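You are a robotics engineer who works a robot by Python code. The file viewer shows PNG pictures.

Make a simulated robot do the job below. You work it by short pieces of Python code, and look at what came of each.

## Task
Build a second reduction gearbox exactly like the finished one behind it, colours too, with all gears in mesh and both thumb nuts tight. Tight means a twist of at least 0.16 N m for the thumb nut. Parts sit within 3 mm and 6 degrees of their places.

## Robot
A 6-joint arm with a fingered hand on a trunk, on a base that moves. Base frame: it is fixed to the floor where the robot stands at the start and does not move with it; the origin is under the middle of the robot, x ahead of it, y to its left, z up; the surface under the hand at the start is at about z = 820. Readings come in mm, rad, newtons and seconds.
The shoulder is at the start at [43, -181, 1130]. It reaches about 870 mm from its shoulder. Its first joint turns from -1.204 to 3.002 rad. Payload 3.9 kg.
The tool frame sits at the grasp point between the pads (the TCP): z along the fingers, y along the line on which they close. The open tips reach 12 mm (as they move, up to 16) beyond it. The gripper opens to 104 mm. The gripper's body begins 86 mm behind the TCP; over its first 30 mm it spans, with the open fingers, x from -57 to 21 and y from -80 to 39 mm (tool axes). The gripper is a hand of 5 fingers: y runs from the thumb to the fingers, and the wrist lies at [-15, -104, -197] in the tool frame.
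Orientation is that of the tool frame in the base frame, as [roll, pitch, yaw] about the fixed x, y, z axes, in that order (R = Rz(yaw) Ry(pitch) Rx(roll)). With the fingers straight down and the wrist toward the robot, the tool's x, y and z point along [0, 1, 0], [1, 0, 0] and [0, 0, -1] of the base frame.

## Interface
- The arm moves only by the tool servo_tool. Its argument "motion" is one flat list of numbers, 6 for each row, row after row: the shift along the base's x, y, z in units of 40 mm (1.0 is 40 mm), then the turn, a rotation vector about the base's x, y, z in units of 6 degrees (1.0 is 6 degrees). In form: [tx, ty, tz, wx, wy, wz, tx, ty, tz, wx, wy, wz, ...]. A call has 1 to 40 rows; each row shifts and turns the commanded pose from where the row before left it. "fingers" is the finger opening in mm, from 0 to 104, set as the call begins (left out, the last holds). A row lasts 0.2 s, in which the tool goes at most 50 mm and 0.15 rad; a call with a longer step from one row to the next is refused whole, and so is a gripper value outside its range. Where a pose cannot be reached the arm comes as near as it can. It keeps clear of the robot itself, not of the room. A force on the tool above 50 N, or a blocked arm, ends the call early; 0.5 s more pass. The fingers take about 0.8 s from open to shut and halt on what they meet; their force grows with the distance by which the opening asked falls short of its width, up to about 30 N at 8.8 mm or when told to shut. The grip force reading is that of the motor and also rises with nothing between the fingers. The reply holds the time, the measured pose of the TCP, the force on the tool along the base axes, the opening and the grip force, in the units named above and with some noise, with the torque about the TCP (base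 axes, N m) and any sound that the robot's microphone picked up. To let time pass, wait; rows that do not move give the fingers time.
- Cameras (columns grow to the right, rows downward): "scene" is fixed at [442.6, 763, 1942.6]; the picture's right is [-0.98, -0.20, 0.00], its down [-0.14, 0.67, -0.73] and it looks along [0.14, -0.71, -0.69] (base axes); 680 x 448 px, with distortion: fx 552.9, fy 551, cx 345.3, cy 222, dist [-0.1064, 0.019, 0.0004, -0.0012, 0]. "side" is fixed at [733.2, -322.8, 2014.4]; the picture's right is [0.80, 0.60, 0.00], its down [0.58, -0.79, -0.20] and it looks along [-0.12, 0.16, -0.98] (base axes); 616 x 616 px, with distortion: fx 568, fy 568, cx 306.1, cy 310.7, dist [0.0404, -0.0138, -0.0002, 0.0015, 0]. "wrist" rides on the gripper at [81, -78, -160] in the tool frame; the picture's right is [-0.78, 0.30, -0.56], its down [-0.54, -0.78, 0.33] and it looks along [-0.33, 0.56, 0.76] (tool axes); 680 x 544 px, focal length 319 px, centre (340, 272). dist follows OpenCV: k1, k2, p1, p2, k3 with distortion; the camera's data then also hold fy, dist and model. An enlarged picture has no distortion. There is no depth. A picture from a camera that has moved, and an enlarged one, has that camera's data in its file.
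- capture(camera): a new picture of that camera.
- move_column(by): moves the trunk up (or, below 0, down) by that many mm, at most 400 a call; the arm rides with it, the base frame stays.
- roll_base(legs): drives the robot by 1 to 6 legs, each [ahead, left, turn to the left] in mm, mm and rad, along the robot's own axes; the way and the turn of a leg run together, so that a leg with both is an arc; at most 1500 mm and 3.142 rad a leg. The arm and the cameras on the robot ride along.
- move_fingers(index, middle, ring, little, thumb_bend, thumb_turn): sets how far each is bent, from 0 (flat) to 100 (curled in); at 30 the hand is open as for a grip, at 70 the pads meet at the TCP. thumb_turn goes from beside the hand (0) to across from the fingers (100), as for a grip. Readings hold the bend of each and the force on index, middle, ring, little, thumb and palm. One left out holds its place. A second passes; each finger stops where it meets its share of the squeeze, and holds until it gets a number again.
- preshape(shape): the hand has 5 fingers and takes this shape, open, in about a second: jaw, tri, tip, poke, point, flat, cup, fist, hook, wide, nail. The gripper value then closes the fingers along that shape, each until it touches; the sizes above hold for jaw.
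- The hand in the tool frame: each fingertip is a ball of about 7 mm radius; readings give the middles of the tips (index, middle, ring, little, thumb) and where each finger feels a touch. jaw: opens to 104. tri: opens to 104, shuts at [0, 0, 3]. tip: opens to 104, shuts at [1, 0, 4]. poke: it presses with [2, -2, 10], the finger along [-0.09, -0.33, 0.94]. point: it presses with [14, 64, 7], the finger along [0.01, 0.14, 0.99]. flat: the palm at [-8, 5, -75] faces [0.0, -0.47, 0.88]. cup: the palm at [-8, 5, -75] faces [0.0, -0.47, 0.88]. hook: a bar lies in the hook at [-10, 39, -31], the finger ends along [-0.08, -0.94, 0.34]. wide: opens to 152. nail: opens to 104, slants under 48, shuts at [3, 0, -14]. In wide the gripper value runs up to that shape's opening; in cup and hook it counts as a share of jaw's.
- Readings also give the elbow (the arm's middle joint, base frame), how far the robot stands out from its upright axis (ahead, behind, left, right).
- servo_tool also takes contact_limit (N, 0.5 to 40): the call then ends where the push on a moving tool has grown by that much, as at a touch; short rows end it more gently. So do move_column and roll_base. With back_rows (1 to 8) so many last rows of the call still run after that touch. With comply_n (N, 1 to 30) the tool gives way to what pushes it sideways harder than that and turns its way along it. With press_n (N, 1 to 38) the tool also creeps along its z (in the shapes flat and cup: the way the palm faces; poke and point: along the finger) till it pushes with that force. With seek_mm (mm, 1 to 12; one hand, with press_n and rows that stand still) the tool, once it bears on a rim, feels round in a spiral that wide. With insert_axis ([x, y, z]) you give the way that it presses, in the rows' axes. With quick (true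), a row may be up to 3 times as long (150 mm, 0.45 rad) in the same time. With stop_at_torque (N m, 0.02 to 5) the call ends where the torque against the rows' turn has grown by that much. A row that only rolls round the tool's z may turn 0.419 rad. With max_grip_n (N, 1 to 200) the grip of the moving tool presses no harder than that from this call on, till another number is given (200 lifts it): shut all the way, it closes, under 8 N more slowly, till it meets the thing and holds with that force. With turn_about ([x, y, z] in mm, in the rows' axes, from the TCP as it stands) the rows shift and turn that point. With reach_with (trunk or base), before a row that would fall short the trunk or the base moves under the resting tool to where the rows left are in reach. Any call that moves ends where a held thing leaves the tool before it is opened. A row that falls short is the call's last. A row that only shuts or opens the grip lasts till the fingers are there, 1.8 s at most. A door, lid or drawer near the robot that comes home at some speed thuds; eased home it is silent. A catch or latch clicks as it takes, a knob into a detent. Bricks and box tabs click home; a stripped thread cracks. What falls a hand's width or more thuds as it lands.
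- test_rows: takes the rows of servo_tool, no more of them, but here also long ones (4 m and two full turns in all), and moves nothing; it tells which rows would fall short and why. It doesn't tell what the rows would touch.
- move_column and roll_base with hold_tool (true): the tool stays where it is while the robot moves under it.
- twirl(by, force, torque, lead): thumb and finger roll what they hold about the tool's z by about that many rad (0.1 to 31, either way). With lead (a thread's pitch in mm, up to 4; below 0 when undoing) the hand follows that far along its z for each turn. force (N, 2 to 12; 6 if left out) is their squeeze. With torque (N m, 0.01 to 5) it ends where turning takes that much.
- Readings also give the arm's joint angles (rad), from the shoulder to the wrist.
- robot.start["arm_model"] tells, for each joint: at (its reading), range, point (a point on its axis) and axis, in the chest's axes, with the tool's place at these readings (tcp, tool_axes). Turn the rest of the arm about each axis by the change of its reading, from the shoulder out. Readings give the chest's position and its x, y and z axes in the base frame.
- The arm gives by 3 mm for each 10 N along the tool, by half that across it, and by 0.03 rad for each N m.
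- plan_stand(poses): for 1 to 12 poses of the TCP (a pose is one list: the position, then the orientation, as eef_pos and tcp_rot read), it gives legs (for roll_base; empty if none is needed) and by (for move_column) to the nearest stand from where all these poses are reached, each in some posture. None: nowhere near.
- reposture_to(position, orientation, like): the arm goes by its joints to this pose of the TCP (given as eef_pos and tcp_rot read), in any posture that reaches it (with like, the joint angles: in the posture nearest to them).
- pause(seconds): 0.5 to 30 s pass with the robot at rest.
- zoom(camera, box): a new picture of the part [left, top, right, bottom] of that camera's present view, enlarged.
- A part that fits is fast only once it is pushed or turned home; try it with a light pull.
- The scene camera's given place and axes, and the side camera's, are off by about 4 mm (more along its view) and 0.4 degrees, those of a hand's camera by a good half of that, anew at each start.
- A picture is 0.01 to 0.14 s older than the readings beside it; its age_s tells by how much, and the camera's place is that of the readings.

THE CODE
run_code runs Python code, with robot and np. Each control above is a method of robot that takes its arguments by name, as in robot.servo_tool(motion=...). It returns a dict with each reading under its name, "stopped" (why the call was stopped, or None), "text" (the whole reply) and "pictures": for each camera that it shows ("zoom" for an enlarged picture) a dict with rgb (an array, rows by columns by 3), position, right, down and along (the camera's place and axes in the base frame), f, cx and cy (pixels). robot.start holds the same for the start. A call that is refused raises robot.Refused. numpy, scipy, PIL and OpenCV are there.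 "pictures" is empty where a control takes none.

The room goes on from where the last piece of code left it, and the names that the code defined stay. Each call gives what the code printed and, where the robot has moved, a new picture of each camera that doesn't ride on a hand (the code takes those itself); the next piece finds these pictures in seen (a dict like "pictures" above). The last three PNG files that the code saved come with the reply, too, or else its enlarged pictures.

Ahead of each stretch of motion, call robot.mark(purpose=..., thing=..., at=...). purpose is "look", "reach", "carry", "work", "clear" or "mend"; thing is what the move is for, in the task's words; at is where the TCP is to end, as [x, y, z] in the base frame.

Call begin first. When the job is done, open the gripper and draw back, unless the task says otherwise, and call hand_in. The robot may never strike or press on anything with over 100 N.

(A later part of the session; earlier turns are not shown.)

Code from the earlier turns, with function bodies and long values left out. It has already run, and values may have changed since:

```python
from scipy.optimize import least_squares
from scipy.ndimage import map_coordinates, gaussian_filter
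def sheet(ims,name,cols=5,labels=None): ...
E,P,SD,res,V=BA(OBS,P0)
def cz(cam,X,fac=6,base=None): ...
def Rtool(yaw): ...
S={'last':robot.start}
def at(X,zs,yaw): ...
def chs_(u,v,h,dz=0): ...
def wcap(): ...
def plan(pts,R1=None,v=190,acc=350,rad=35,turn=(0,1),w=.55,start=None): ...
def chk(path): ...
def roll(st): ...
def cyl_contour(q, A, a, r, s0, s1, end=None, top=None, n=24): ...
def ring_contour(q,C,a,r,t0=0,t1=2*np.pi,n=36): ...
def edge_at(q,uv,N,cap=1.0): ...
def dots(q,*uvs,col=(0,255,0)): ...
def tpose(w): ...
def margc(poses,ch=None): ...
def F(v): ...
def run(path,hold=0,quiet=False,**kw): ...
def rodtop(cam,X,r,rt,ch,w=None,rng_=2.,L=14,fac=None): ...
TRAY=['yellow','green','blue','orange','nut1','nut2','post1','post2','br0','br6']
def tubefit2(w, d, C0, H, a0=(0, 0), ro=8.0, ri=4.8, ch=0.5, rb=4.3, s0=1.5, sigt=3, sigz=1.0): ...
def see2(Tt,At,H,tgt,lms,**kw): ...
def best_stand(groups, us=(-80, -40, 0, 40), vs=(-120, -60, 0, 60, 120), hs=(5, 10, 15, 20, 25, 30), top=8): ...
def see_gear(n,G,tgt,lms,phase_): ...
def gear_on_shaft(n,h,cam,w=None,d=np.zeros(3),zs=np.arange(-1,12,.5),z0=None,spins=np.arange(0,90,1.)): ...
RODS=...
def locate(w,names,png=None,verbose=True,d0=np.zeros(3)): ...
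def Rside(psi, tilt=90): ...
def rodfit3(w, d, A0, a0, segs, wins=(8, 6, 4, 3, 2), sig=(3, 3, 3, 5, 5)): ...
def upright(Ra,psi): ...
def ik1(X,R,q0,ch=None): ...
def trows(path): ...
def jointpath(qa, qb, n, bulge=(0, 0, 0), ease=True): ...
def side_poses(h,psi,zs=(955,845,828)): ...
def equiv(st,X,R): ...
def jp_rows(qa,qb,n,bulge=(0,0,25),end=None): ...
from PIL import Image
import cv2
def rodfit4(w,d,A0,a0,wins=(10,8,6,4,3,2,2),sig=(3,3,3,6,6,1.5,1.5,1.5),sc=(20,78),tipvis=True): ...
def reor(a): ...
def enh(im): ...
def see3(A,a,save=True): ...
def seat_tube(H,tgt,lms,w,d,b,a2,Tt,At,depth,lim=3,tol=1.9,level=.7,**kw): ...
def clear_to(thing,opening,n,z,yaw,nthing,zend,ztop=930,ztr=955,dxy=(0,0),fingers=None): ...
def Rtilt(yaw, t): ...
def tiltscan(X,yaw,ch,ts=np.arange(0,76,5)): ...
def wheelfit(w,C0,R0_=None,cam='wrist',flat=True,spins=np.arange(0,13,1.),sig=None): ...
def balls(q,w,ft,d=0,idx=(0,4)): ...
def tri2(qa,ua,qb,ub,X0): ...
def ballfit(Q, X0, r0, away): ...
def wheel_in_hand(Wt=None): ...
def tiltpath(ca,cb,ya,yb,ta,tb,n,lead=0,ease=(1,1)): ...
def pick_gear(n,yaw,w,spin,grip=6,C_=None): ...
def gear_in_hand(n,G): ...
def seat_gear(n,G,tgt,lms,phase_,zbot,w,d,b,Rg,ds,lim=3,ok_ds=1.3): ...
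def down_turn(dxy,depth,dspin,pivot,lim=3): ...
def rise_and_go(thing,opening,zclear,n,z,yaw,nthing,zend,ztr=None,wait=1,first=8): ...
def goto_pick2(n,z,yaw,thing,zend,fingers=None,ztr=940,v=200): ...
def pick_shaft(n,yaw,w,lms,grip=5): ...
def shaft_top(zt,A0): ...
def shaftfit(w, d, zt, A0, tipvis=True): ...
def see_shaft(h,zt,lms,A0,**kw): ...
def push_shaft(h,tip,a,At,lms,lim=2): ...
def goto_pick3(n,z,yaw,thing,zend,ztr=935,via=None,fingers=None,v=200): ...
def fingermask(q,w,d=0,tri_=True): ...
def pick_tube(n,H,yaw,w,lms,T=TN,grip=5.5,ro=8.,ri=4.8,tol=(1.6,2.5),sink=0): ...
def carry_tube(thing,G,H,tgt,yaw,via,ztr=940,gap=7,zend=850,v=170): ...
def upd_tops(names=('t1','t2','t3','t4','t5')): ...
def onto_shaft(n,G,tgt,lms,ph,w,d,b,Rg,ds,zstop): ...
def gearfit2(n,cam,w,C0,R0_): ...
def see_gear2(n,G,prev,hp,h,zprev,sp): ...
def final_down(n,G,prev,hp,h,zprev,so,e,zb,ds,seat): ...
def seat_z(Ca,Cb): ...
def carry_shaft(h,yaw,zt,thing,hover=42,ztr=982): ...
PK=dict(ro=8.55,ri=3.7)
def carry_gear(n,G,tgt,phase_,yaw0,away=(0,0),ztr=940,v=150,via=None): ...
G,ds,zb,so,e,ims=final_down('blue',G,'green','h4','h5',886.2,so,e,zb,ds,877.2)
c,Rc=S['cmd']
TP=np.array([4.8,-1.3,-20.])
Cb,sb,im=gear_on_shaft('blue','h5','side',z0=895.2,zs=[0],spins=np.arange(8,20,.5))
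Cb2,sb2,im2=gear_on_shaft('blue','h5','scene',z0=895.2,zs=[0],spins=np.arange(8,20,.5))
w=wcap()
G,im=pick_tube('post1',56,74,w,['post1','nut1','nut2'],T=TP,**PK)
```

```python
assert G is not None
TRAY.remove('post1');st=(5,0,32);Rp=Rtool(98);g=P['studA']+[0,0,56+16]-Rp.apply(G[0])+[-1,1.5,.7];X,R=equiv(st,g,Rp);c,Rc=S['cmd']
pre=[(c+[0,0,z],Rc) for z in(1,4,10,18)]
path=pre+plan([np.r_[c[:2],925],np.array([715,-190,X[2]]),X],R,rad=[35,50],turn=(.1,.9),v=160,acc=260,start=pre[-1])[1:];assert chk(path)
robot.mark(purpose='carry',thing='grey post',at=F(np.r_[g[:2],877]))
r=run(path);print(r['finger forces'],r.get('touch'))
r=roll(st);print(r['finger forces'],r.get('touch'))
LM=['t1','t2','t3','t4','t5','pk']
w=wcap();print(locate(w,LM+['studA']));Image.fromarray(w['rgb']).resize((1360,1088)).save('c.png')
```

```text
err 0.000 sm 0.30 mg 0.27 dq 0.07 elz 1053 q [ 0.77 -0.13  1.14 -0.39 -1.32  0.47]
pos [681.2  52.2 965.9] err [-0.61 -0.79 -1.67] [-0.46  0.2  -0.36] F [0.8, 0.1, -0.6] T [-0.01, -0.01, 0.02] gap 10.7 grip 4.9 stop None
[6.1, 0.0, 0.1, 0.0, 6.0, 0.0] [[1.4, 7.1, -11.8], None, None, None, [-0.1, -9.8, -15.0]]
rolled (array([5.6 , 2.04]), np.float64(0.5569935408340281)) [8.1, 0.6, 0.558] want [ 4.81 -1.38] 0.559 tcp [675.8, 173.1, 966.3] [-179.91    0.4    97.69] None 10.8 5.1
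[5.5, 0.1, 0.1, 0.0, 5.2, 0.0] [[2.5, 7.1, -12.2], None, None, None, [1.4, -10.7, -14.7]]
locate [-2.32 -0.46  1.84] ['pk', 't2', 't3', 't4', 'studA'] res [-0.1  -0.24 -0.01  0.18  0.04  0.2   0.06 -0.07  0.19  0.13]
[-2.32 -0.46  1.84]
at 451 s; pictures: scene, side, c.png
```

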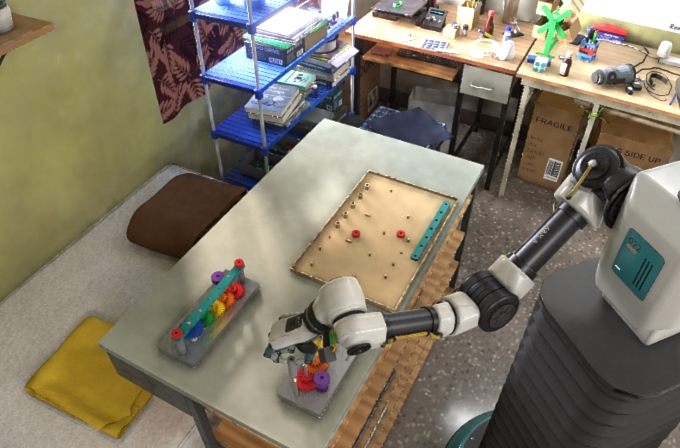

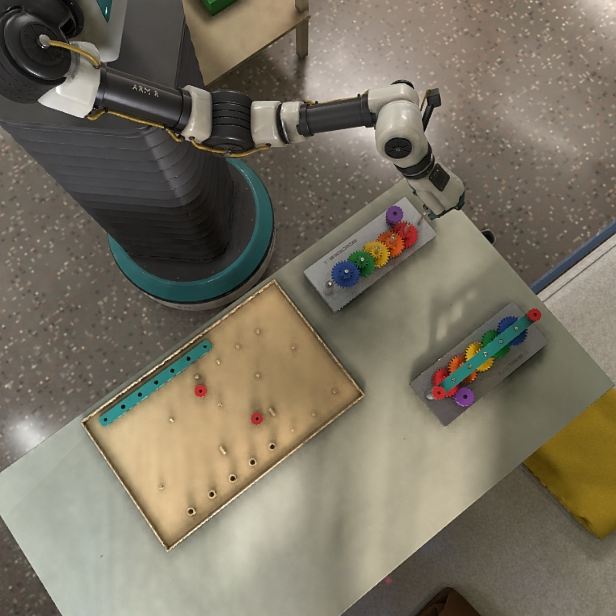

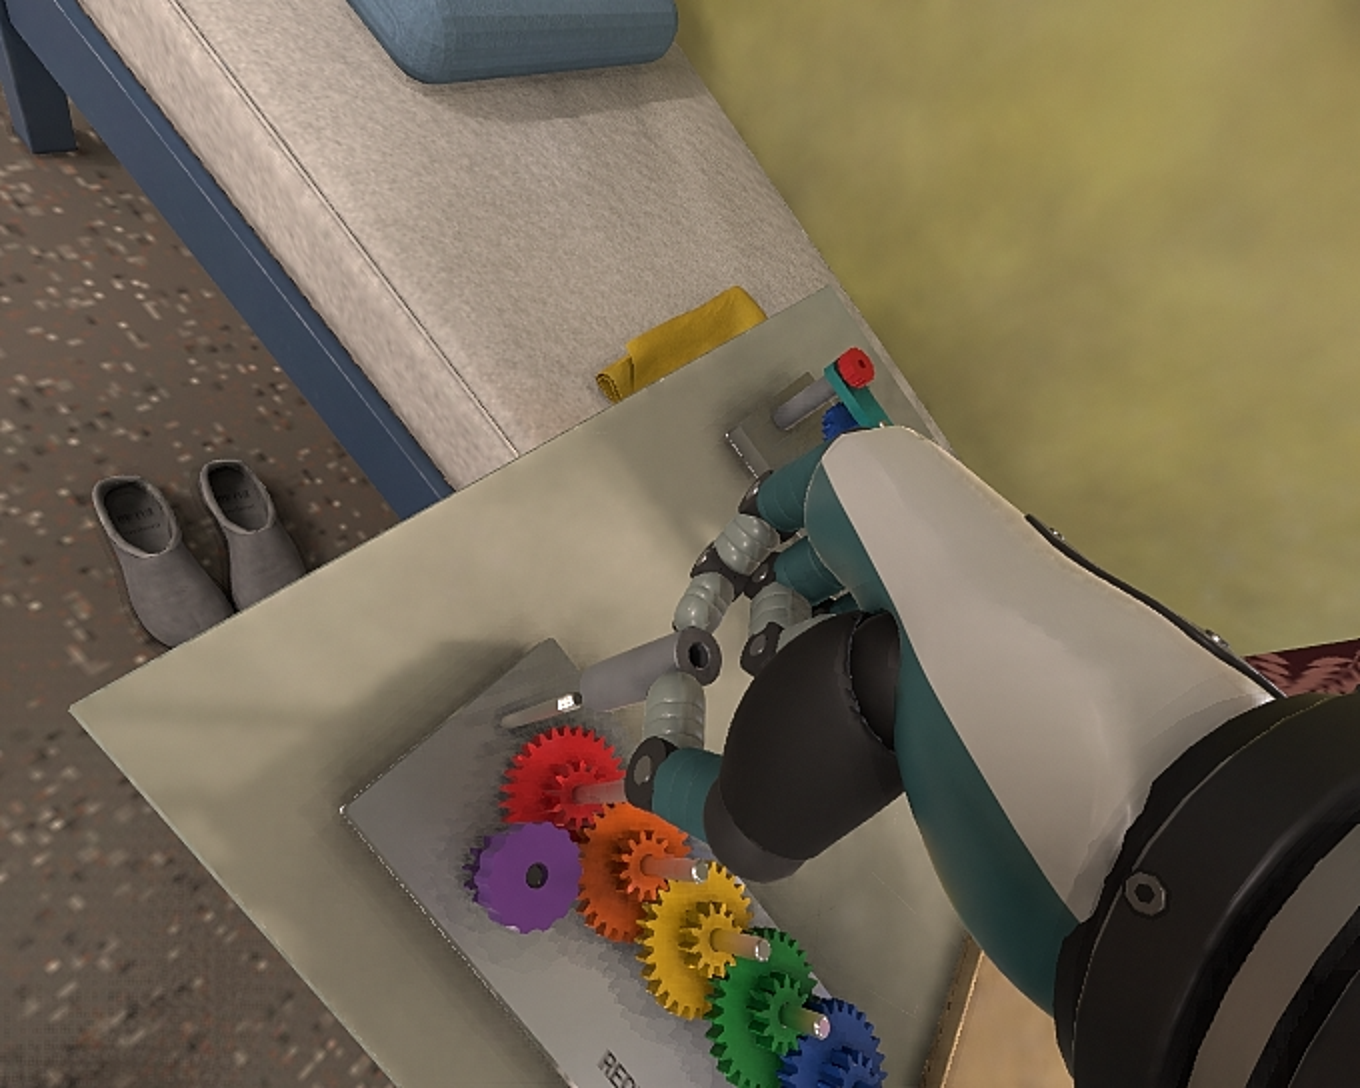

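```python
LM=['t2','t3','t4','pk','studA']
w,d,b,a2,Tt,At,ims=see2(G[0]+[0,0,-1],Rtool(98).inv().apply([.01,-.03,1]),56,P['studA'],LM,**PK);sheet(ims,'s1.png',2)
```

```text
locate [-2.35 -0.15  2.21] ['pk', 't2', 't3', 't4'] res [-0.08 -0.08  0.04  0.24  0.09  0.18  0.09 -0.14]
top in tool [  2.44  -1.48 -17.95] bottom - target [ 2.99 -1.1  14.02] lean [ 0.84 -1.38] fit 0.52 cmd-true [-2.52  1.5   1.44]
at 451 s; pictures: s1.png
```

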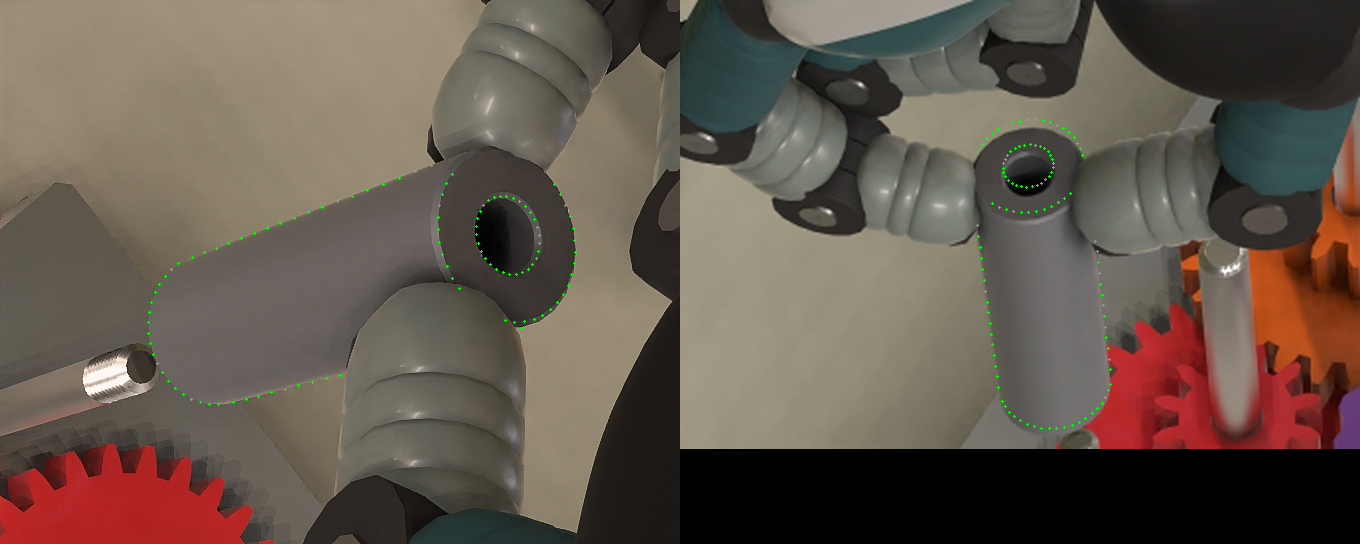

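```python
Cs_,e,im,q=rodtop('wrist',P['studA']+d,*RODS['studA'],w,rng_=2);print('stud in wrist',Cs_-d-P['studA'],e)
Cc_,e,im,q=rodtop('scene',P['studA'],*RODS['studA'],None,rng_=1.5);print('stud in scene',Cc_-P['studA'],e)
d2=Cs_-P['studA'];pt,Rt=tpose(w);C0=pt+Rt.apply(Tt)-d2
for k in range(2):
    C2,a2,e,ims=tubefit2(w,d2,C0+([-.5,.6,-1] if k==0 else 0),56,np.degrees(a2[:2]),sigz=5,**PK);C0=C2
    print(C2-a2*56-P['studA'],np.degrees(a2[:2]),e,Rt.inv().apply(C2+d2-pt))
sheet(ims,'s1.png',2)
```

```text
stud in wrist [-0.31 -0.29  0.  ] 0.5660454367856553
stud in scene [-0.31  0.16  0.  ] 0.8134628842815681
[ 2.95 -0.52 13.01] [ 0.73 -1.35] 0.8239805337965848 [  2.83  -1.89 -16.94]
[ 3.   -0.55 13.04] [ 0.71 -1.33] 0.803992354697872 [  2.82  -1.86 -16.98]
at 451 s; pictures: s1.png
```

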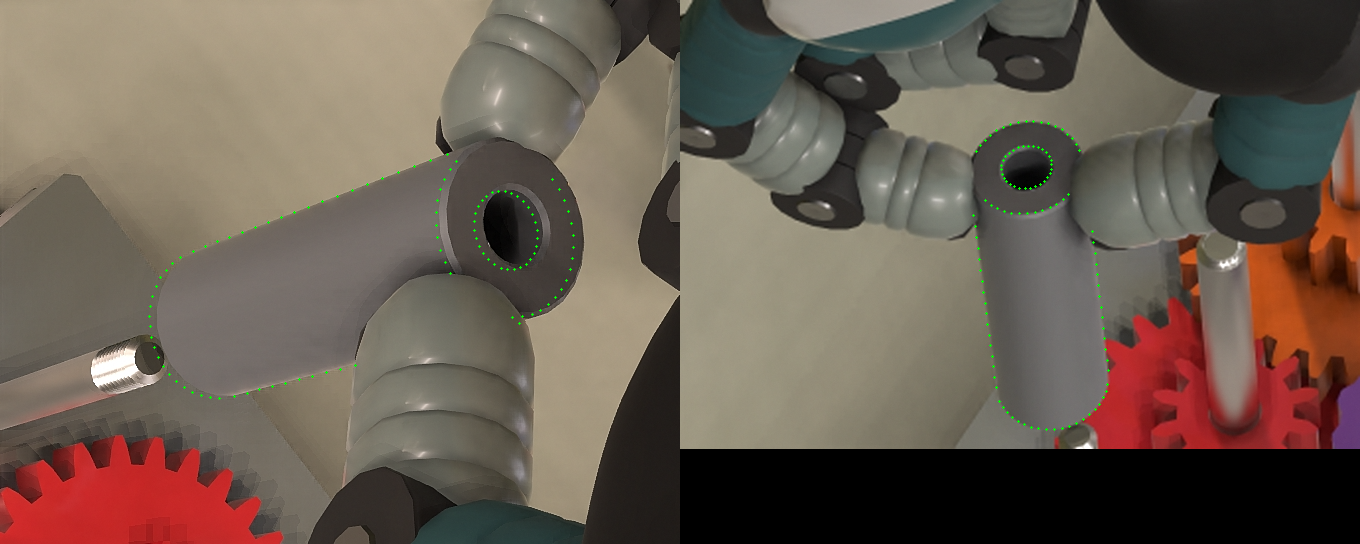

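```python
def tubefit3(w,d,C0,H,a0,cams=('wrist','scene','side'),ro=8.,ri=4.8,ch=.5,sigt=3,sides=None):
    Q={}
    for c in cams:
        if c=='wrist':q=cz(c,C0+d-[0,0,H/2],6,w);q['position']=q['position']-d
        else:q=cz(c,C0-[0,0,H/2],14)
        Q[c]=q
    MK={c:fingermask(q,w,d) for c,q in Q.items()};ray=C0-[0,0,H]-Q['wrist']['position'];ray/=np.linalg.norm(ray)
    def fa(c,x):
        q=Q[c];a=np.r_[np.radians(x[3:5]),1.];a/=np.linalg.norm(a);C=C0+x[:3]+(x[5:8] if c=='wrist' else 0)
        L=[cyl_contour(q,C,-a,ro,(sides or {}).get(c,1.5),H-1,H-ch,n=20)]+([] if c=='side' else [ring_contour(q,C,a,ri,n=30),ring_contour(q,C,a,ro-ch,n=44)])
        return np.vstack([l[0] for l in L]),np.vstack([l[1] for l in L])
    x=np.r_[0,0,0,a0,0,0,0].astype(float);x0=x.copy();sg=np.array([3,3,3,sigt,sigt,.7,.7,1.5])
    for wn in(10,8,5,4,3,2):
        T_=[]
        for c,q in Q.items():
            mk=MK[c];uv,N=fa(c,x);u=np.clip(uv.round().astype(int),0,[mk.shape[1]-1,mk.shape[0]-1]);idx=~mk[u[:,1],u[:,0]];uv,N=uv[idx],N[idx]
            s=np.arange(-wn,wn+.1,.5);g=gaussian_filter(edge_at(q,uv[:,None]+s[None,:,None]*N[:,None],N[:,None]),(0,1.5));T_.append((c,idx,uv+s[g.argmax(1)][:,None]*N,N,np.minimum(g.max(1)/.5,1)))
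        sol=least_squares(lambda y:np.concatenate([((fa(c,y)[0][idx]-tg)*N).sum(1)*wt for c,idx,tg,N,wt in T_]+[(y-x0)/sg]),x,loss='cauchy',f_scale=1.5);x=sol.x
    a=np.r_[np.radians(x[3:5]),1.];a/=np.linalg.norm(a);print('wrist shift',x[5:])
    return C0+x[:3],a,float(np.median(abs(sol.fun))),[dots(Q[t[0]],fa(t[0],x)[0][t[1]]) for t in T_]
C3,a3,e,ims=tubefit3(w,d2,C2,56,np.degrees(a2[:2]),sides={'side':25},**PK);print(C3-a3*56-P['studA'],np.degrees(a3[:2]),e)
Cd_,e,im,q=rodtop('side',P['studA'],*RODS['studA'],None,rng_=1.5);print('stud in side',Cd_-P['studA'],e)
sheet(ims,'s1.png',2)
```

```text
wrist shift [ 0.46 -0.71  0.57]
[ 2.76 -0.03 13.84] [ 0.66 -1.29] 0.5665652933598159
stud in side [0.19 0.1  0.  ] 1.2527881926794295
at 451 s; pictures: s1.png
```

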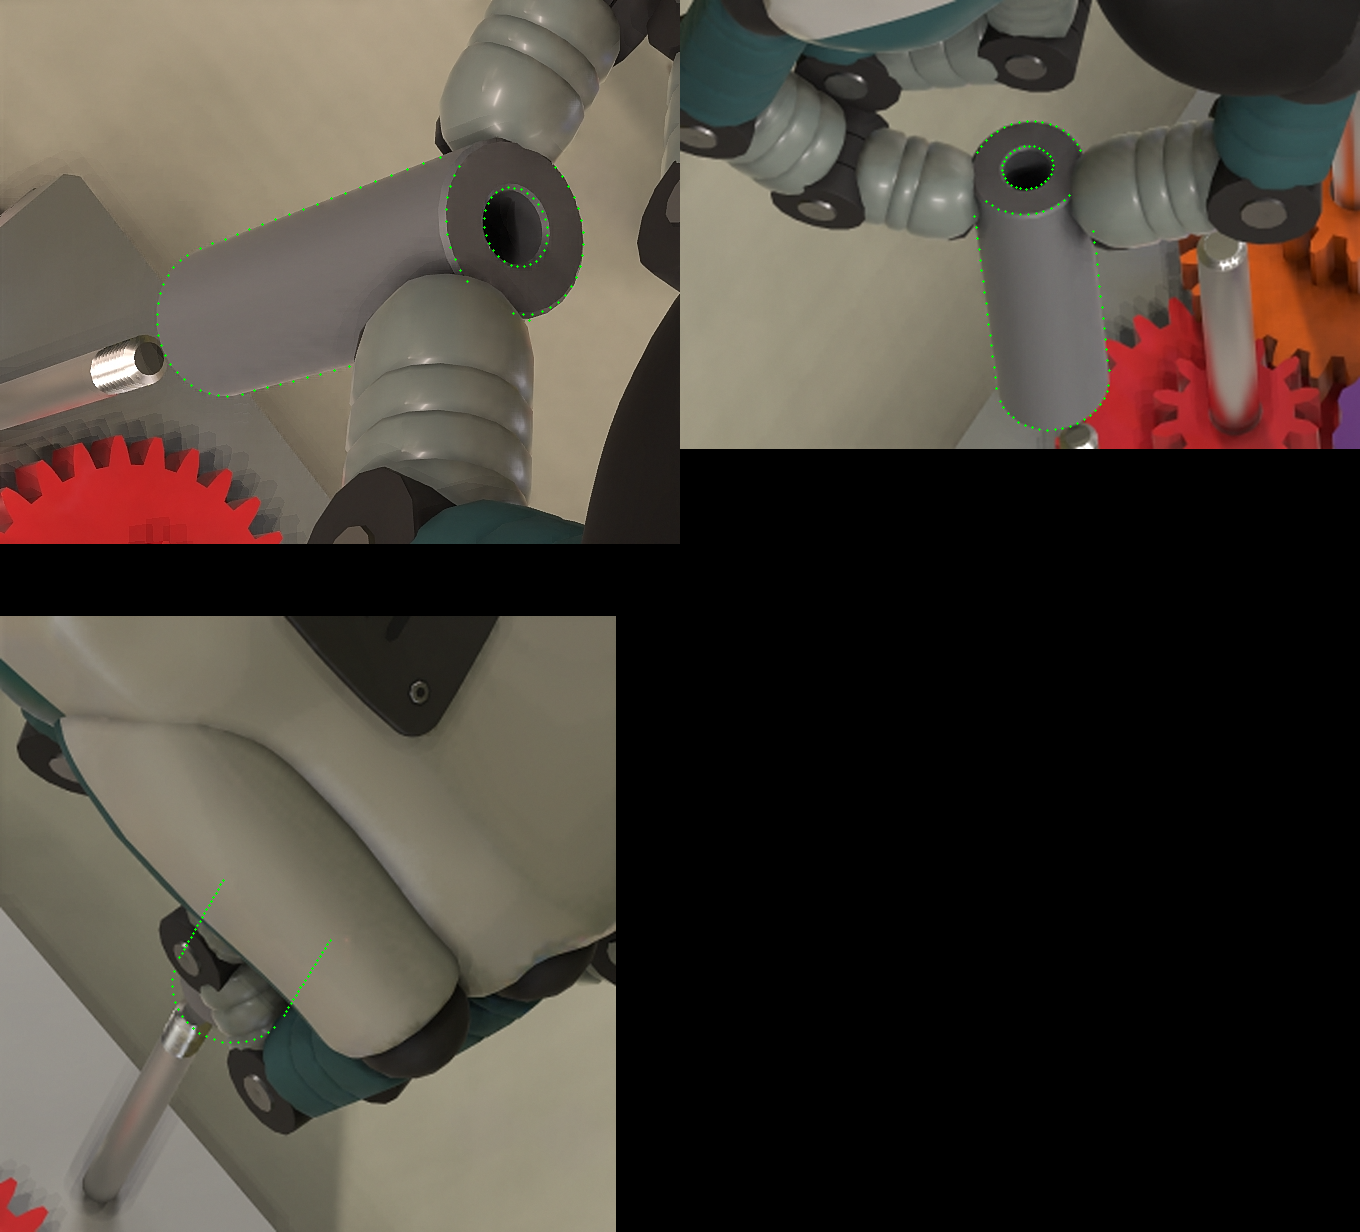

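```python
import inspect
w=wcap();d=locate(w,LM);pt,Rt=tpose(w)
C3,a3,e,ims=tubefit3(w,d,C3,56,np.degrees(a3[:2]),sides={'side':25},**PK)
b=C3-56*a3
print('d',d,'bottom-target',b-P['studA'],'lean',np.degrees(a3[:2]),e, P['studA'])
C2,a2,e2,ims2=tubefit2(w,d,C3,56,np.degrees(a3[:2]),**PK)
print('fit2',C2-56*a2-P['studA'],np.degrees(a2[:2]),e2)
print('top in tool',Rt.inv().apply(C3+d-pt))
sheet(ims+[cz('scene',P['studA'],9)['rgb']],'a.png',2)
```

```text
locate [-2.33 -0.45  1.85] ['pk', 't2', 't3', 't4', 'studA'] res [-0.11 -0.23 -0.02  0.19  0.06  0.14  0.06 -0.04  0.18  0.14]
wrist shift [-0.01 -0.64  1.09]
d [-2.33 -0.45  1.85] bottom-target [ 2.79 -0.01 13.88] lean [ 0.59 -1.28] 0.5923730488602577 [672.77 176.4  912.8 ]
fit2 [ 3.03 -0.79 12.6 ] [ 0.7  -1.34] 0.6860861687210201
top in tool [  3.38  -1.78 -17.47]
at 451 s; pictures: a.png
```

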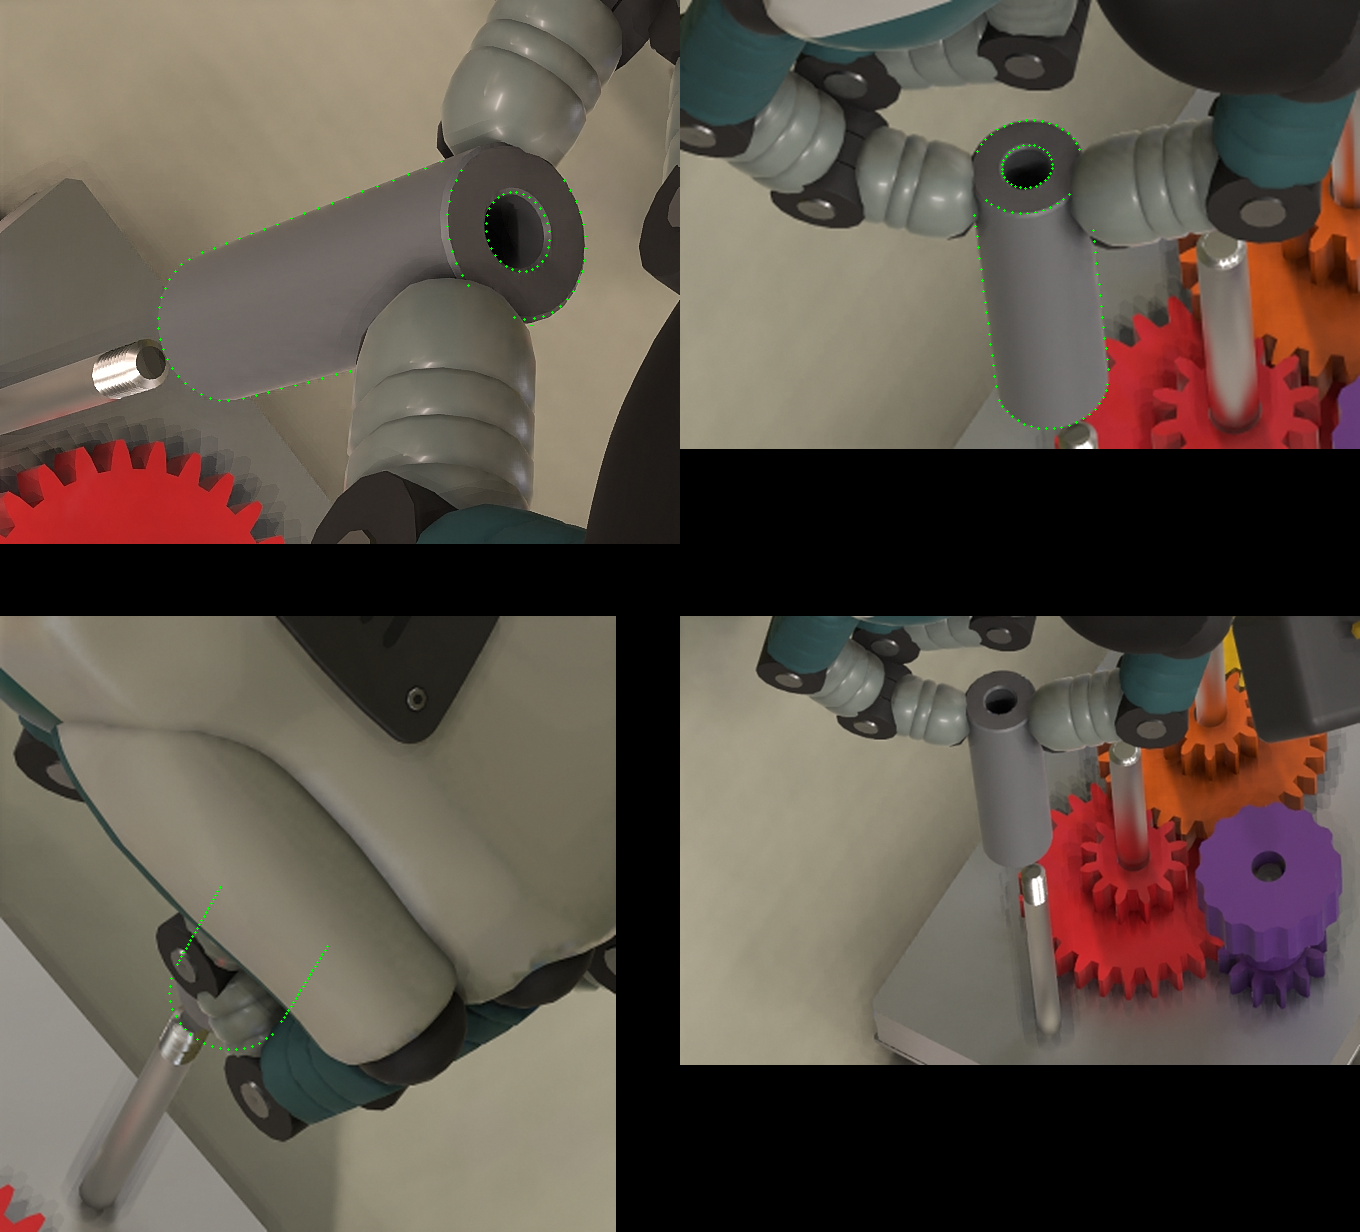

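```python
b=P['studA']+[2.9,-.4,13.3];Tt=Rt.inv().apply(C2+d-pt);At=Rt.inv().apply(a2)
robot.mark(purpose='carry',thing='post',at=[673,176,884])
(w,d,b,a2,Tt,At),ims,ok=seat_tube(56,P['studA'],LM,w,d,b,a2,Tt,At,73.6,lim=3,tol=1.6,level=.9,**PK)
print(ok,S['last']['stopped'],S['last']['ft_force'],S['last']['eef_pos'])
sheet(ims,'a.png',2)
```

```text
err 0.000 sm 0.37 mg 0.26 dq 0.02 elz 1075 q [ 0.75 -0.14  1.12 -0.43 -1.29  0.47]
pos [672.9 174.5 956.7] err [0.43 0.18 1.1 ] [ 0.18  0.08 -0.22] F [0.0, 0.0, 0.4] T [0.05, -0.01, 0.03] gap 10.7 grip 5.8 stop None
locate [-2.49  1.62  1.59] ['pk', 't2', 't4'] res [-0.04 -0.06  0.07  0.26  0.05 -0.03]
top in tool [  3.01  -2.2  -19.06] bottom - target [-0.96 -1.18  5.47] lean [-0.12 -0.27] fit 0.94 cmd-true [-1.95  2.54  0.31]
pos [673.2 176.1 878.6] err [0.11 1.01 2.06] [ 0.18  0.08 -0.22] F [-0.3, 0.4, 1.1] T [-0.05, 0.0, -0.01] gap 11.3 grip 5.6 stop stopped in row 21: the force on the tool changed by as much as was asked; the commanded pose now lies on the row's line, as far along as the tool got
[6.1, 0.0, 0.0, 0.0, 6.2, 0.1] [[2.1, 7.1, -11.9], None, None, None, [0.9, -9.8, -13.4]]
locate [-1.87  2.66  1.46] ['pk', 't2'] res [-0.06 -0.04  0.19  0.12]
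bottom z 839.8422293747166
True stopped in row 21: the force on the tool changed by as much as was asked; the commanded pose now lies on the row's line, as far along as the tool got [-0.3, 0.4, 1.1] [673.2, 176.1, 878.6]
at 457 s; pictures: scene, side, a.png
```

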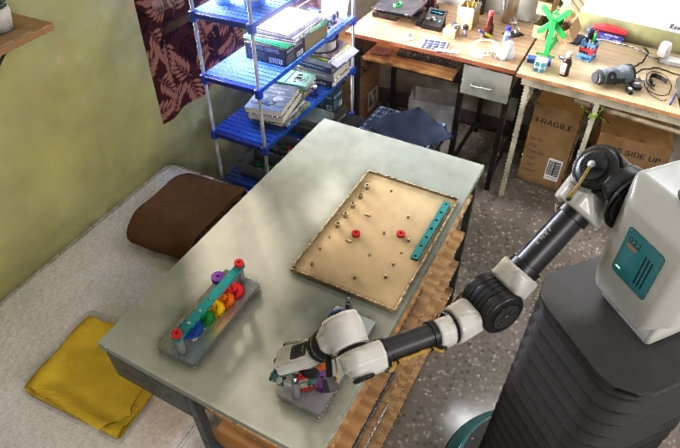

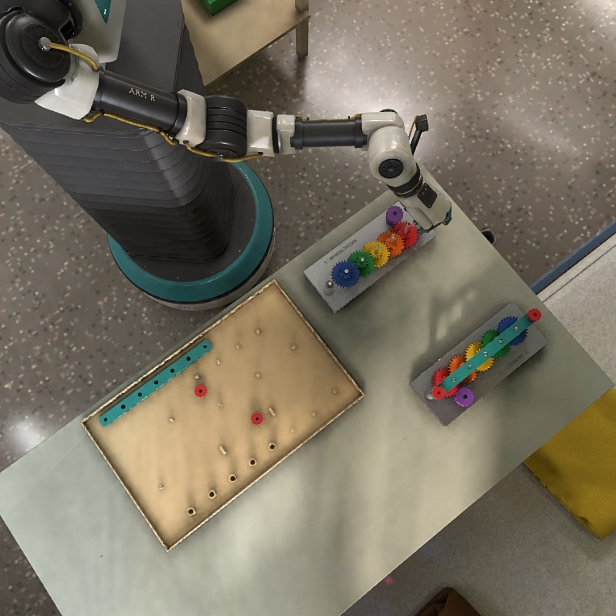

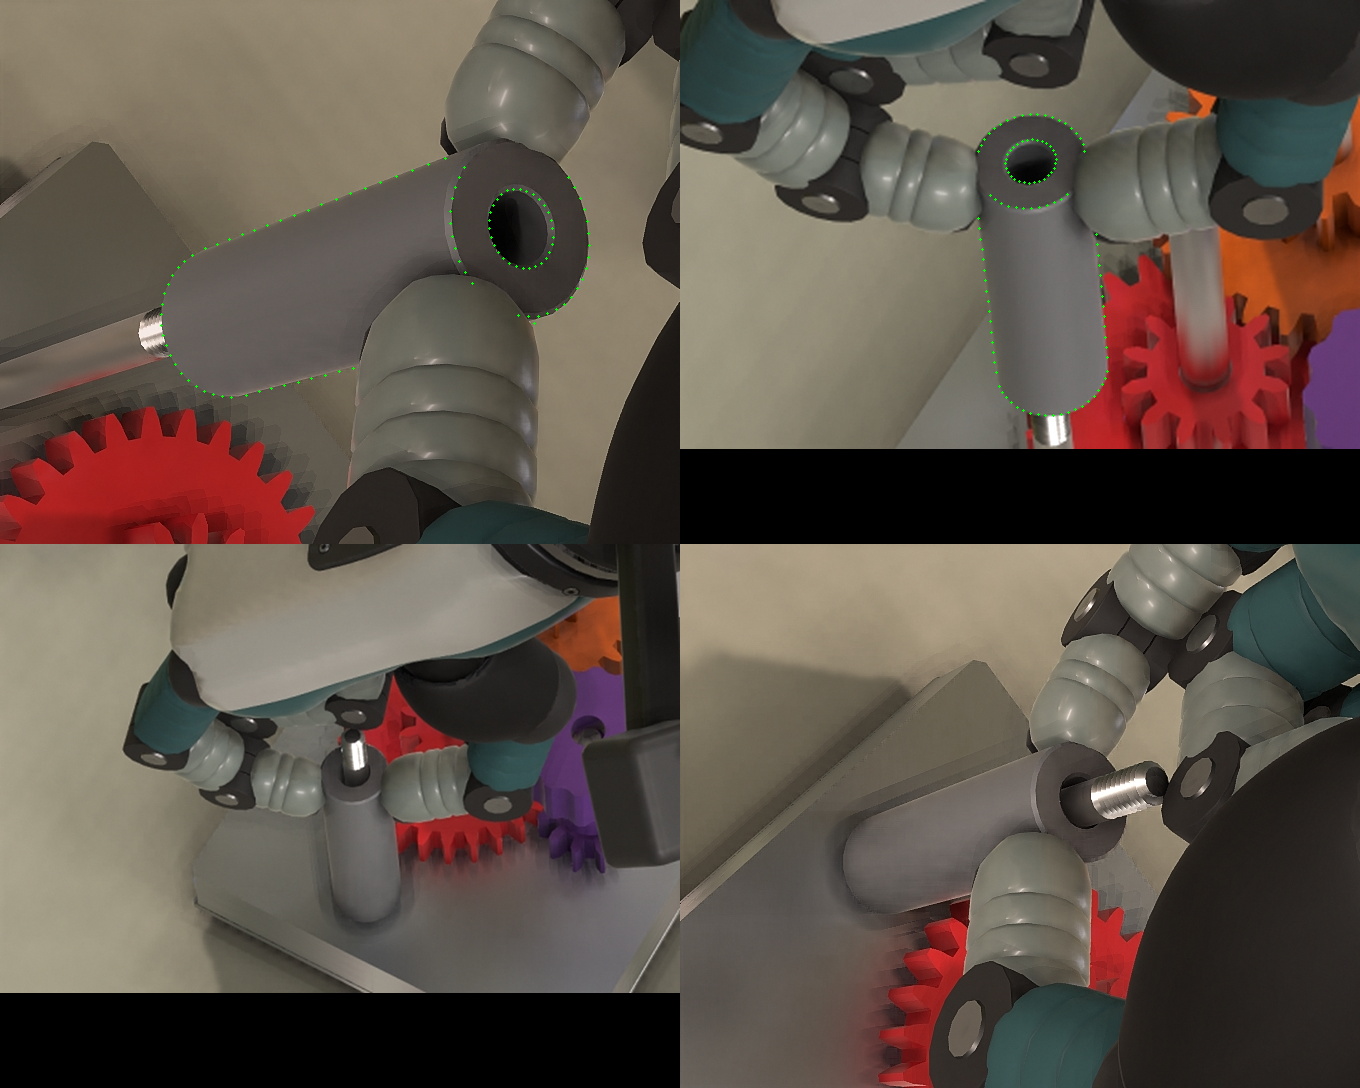

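```python
ims=[cz('side',P['br'],4)['rgb'],cz('scene',P['br'],5)['rgb'],cz('side',P['nut1'],12)['rgb'],cz('scene',P['nut1'],14)['rgb']]
sheet(ims,'a.png',2)
```

```text
at 457 s; pictures: a.png
```

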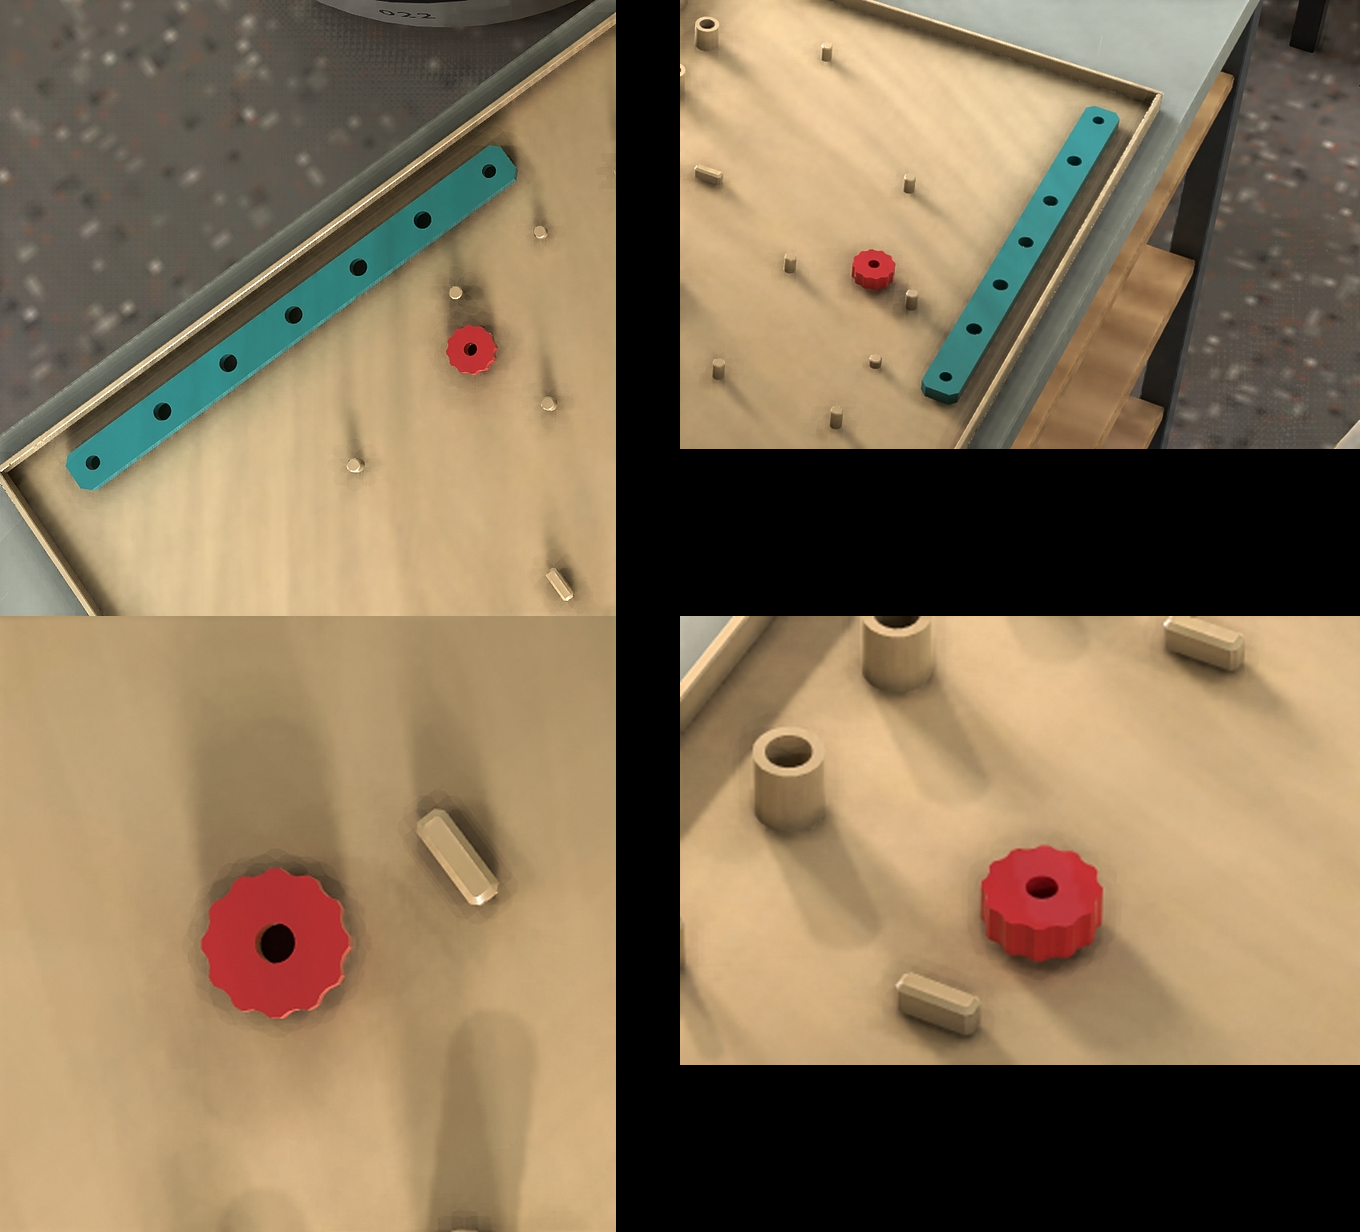

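```python
import glob
import json,re
print(open('pics/669_zoom.json').read()[:900])
L=[]
for f in glob.glob('pics/*_zoom.json'):
    j=json.load(open(f));L.append((int(re.findall(r'\d+',f)[0]),j))
L.sort(key=lambda x:x[0])
sc_=[(k,j) for k,j in L if abs(j['position'][1]-763)<10]
print(len(sc_),[(k,int(j['f'])) for k,j in sc_])
```

```text
{"position": [542.6, 82.9, 1158.3], "right": [0.3731, -0.7306, 0.5719], "down": [-0.6866, -0.632, -0.3594], "along": [0.624, -0.2587, -0.7374], "f": 1912.4, "cx": 834.5, "cy": -527.2, "age_s": 0.029}
252 [(3, 1858), (7, 1637), (8, 3285), (9, 3343), (10, 3083), (11, 3083), (12, 3063), (13, 1791), (15, 2423), (16, 3300), (17, 3308), (18, 3300), (19, 3304), (20, 3292), (21, 3300), (22, 3300), (23, 3304), (24, 3304), (25, 3292), (26, 3289), (27, 3274), (28, 3280), (29, 3300), (30, 3265), (31, 3285), (32, 3204), (33, 3222), (34, 3237), (35, 3259), (36, 3270), (37, 3270), (38, 3179), (39, 3248), (79, 3300), (80, 3296), (81, 3300), (82, 3304), (83, 3308), (84, 3211), (85, 3190), (86, 3285), (87, 3259), (88, 3190), (113, 735), (136, 4378), (142, 3289), (145, 3292), (148, 3300), (151, 3307), (154, 4378), (158, 3289), (161, 3292), (164, 3300), (167, 3307), (171, 4392), (177, 4399), (180, 6048), (186, 3292), (193, 5490), (198, 5490), (219, 3285), (230, 5490), (235, 5490), (248, 4855), (264, 5366), (268, 6444), (275, 5366), (283, 5366), (299, 3222), (300, 3260), (315, 5511), (324, 5511), (333, 5511), (336, 6459), (338, 6444), (340, 6415), (342, 6578), (346, 5386), (362, 6474), (363, 3237), (372, 6474), (373, 3233), (381, 4293), (392, 8157), (397, 8157), (407, 4948), (416, 7533), (417, 3233), (427, 7533), (428, 3233), (437, 5366), (500, 5407), (507, 6503), (511, 7654), (525, 6563), (531, 6563), (540, 7593), (543, 7593), (552, 7593), (560, 4855), (570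, 6444), (591, 6503), (592, 3251), (602, 6503), (603, 3251), (612, 4863), (622, 6488), (625, 6459), (652, 2711), (678, 4905), (687, 4914), (691, 4914), (700, 4905), (710, 4914), (715, 4914), (717, 6563), (776, 2166), (784, 5448), (787, 5438), (792, 6474), (793, 6503), (794, 6415), (800, 5448), (810, 5427), (814, 5438), (816, 8157), (825, 5438), (834, 5438), (844, 5438), (847, 5427), (850, 5427), (852, 8157), (861, 5417), (863, 8157), (872, 5417), (874, 3801), (881, 6533), (883, 4338), (915, 7633), (928, 7633), (939, 4880), (954, 7593), (957, 6459), (958, 6430), (961, 6459), (963, 6503), (965, 6533), (991, 3847), (1001, 3296), (1003, 1751), (1005, 6608), (1013, 3852), (1025, 6608), (1033, 6608), (1035, 7716), (1043, 7716), (1051, 6608), (1053, 7716), (1061, 7716), (1066, 5511), (1072, 2189), (1076, 3296), (1080, 3302), (1099, 6048), (1109, 7155), (1115, 7169), (1128, 6548), (1129, 3262), (1142, 6533), (1143, 3262), (1149, 6518), (1150, 3255), (1151, 6459), (1157, 6518), (1158, 3255), (1159, 6459), (1164, 6503), (1166, 6444), (1168, 6488), (1170, 6533), (1195, 7716), (1214, 5998), (1227, 5985), (1240, 5448), (1245, 6548), (1270, 7654), (1282, 7654), (1291, 4897), (1297, 6444), (1299, 6488), (1301, 6533), (1303, 6548), (1324, 7157), (1337, 6548), (1338, 3274), (1351, 6563), (1352, 3277), (1357, 6548), (1358, 3274), (1359, 6503), (1370, 6548), (1371, 6503), (1382, 6548), (1383, 6503), (1388, 6548), (1390, 6474), (1392, 6503), (1394, 6533), (1396, 6533), (1426, 6023), (1438, 6010), (1449, 5469), (1454, 6563), (1480, 7674), (1492, 7695), (1501, 4914), (1507, 6548), (1509, 6548), (1537, 7695), (1547, 7695), (1554, 4939), (1563, 4931), (1568, 7654), (1572, 6459), (1574, 6474), (1576, 6518), (1578, 6548), (1580, 6578), (1607, 6578), (1608, 3289), (1619, 6563), (1620, 6548), (1631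, 6548), (1632, 6548), (1637, 6578), (1639, 6459), (1641, 6503), (1643, 6533), (1645, 6548), (1647, 6578), (1676, 7513), (1678, 6415), (1680, 7513), (1682, 7513), (1684, 7513), (1694, 7513), (1697, 7513), (1698, 4806), (1707, 7513), (1714, 4806), (1718, 2734), (1720, 7716)]
at 457 s; pictures: none, as the robot has not moved
```

```python
from PIL import Image
ks=[177,180,198,235,248,264,283,315,333,346,381,397,407,437,500,511,552,560,612,678,691,715,784,800]
ims=[]
for k in ks:
    im=np.array(Image.open(f'pics/{k:03d}_zoom.png').convert('RGB'));im=cv2.resize(im,(476,314));cv2.putText(im,str(k),(5,20),0,.7,(255,255,0),2);ims.append(im)
sheet(ims[:12],'a.png',4);sheet(ims[12:],'b.png',4)
```

```text
at 457 s; pictures: a.png, b.png
```

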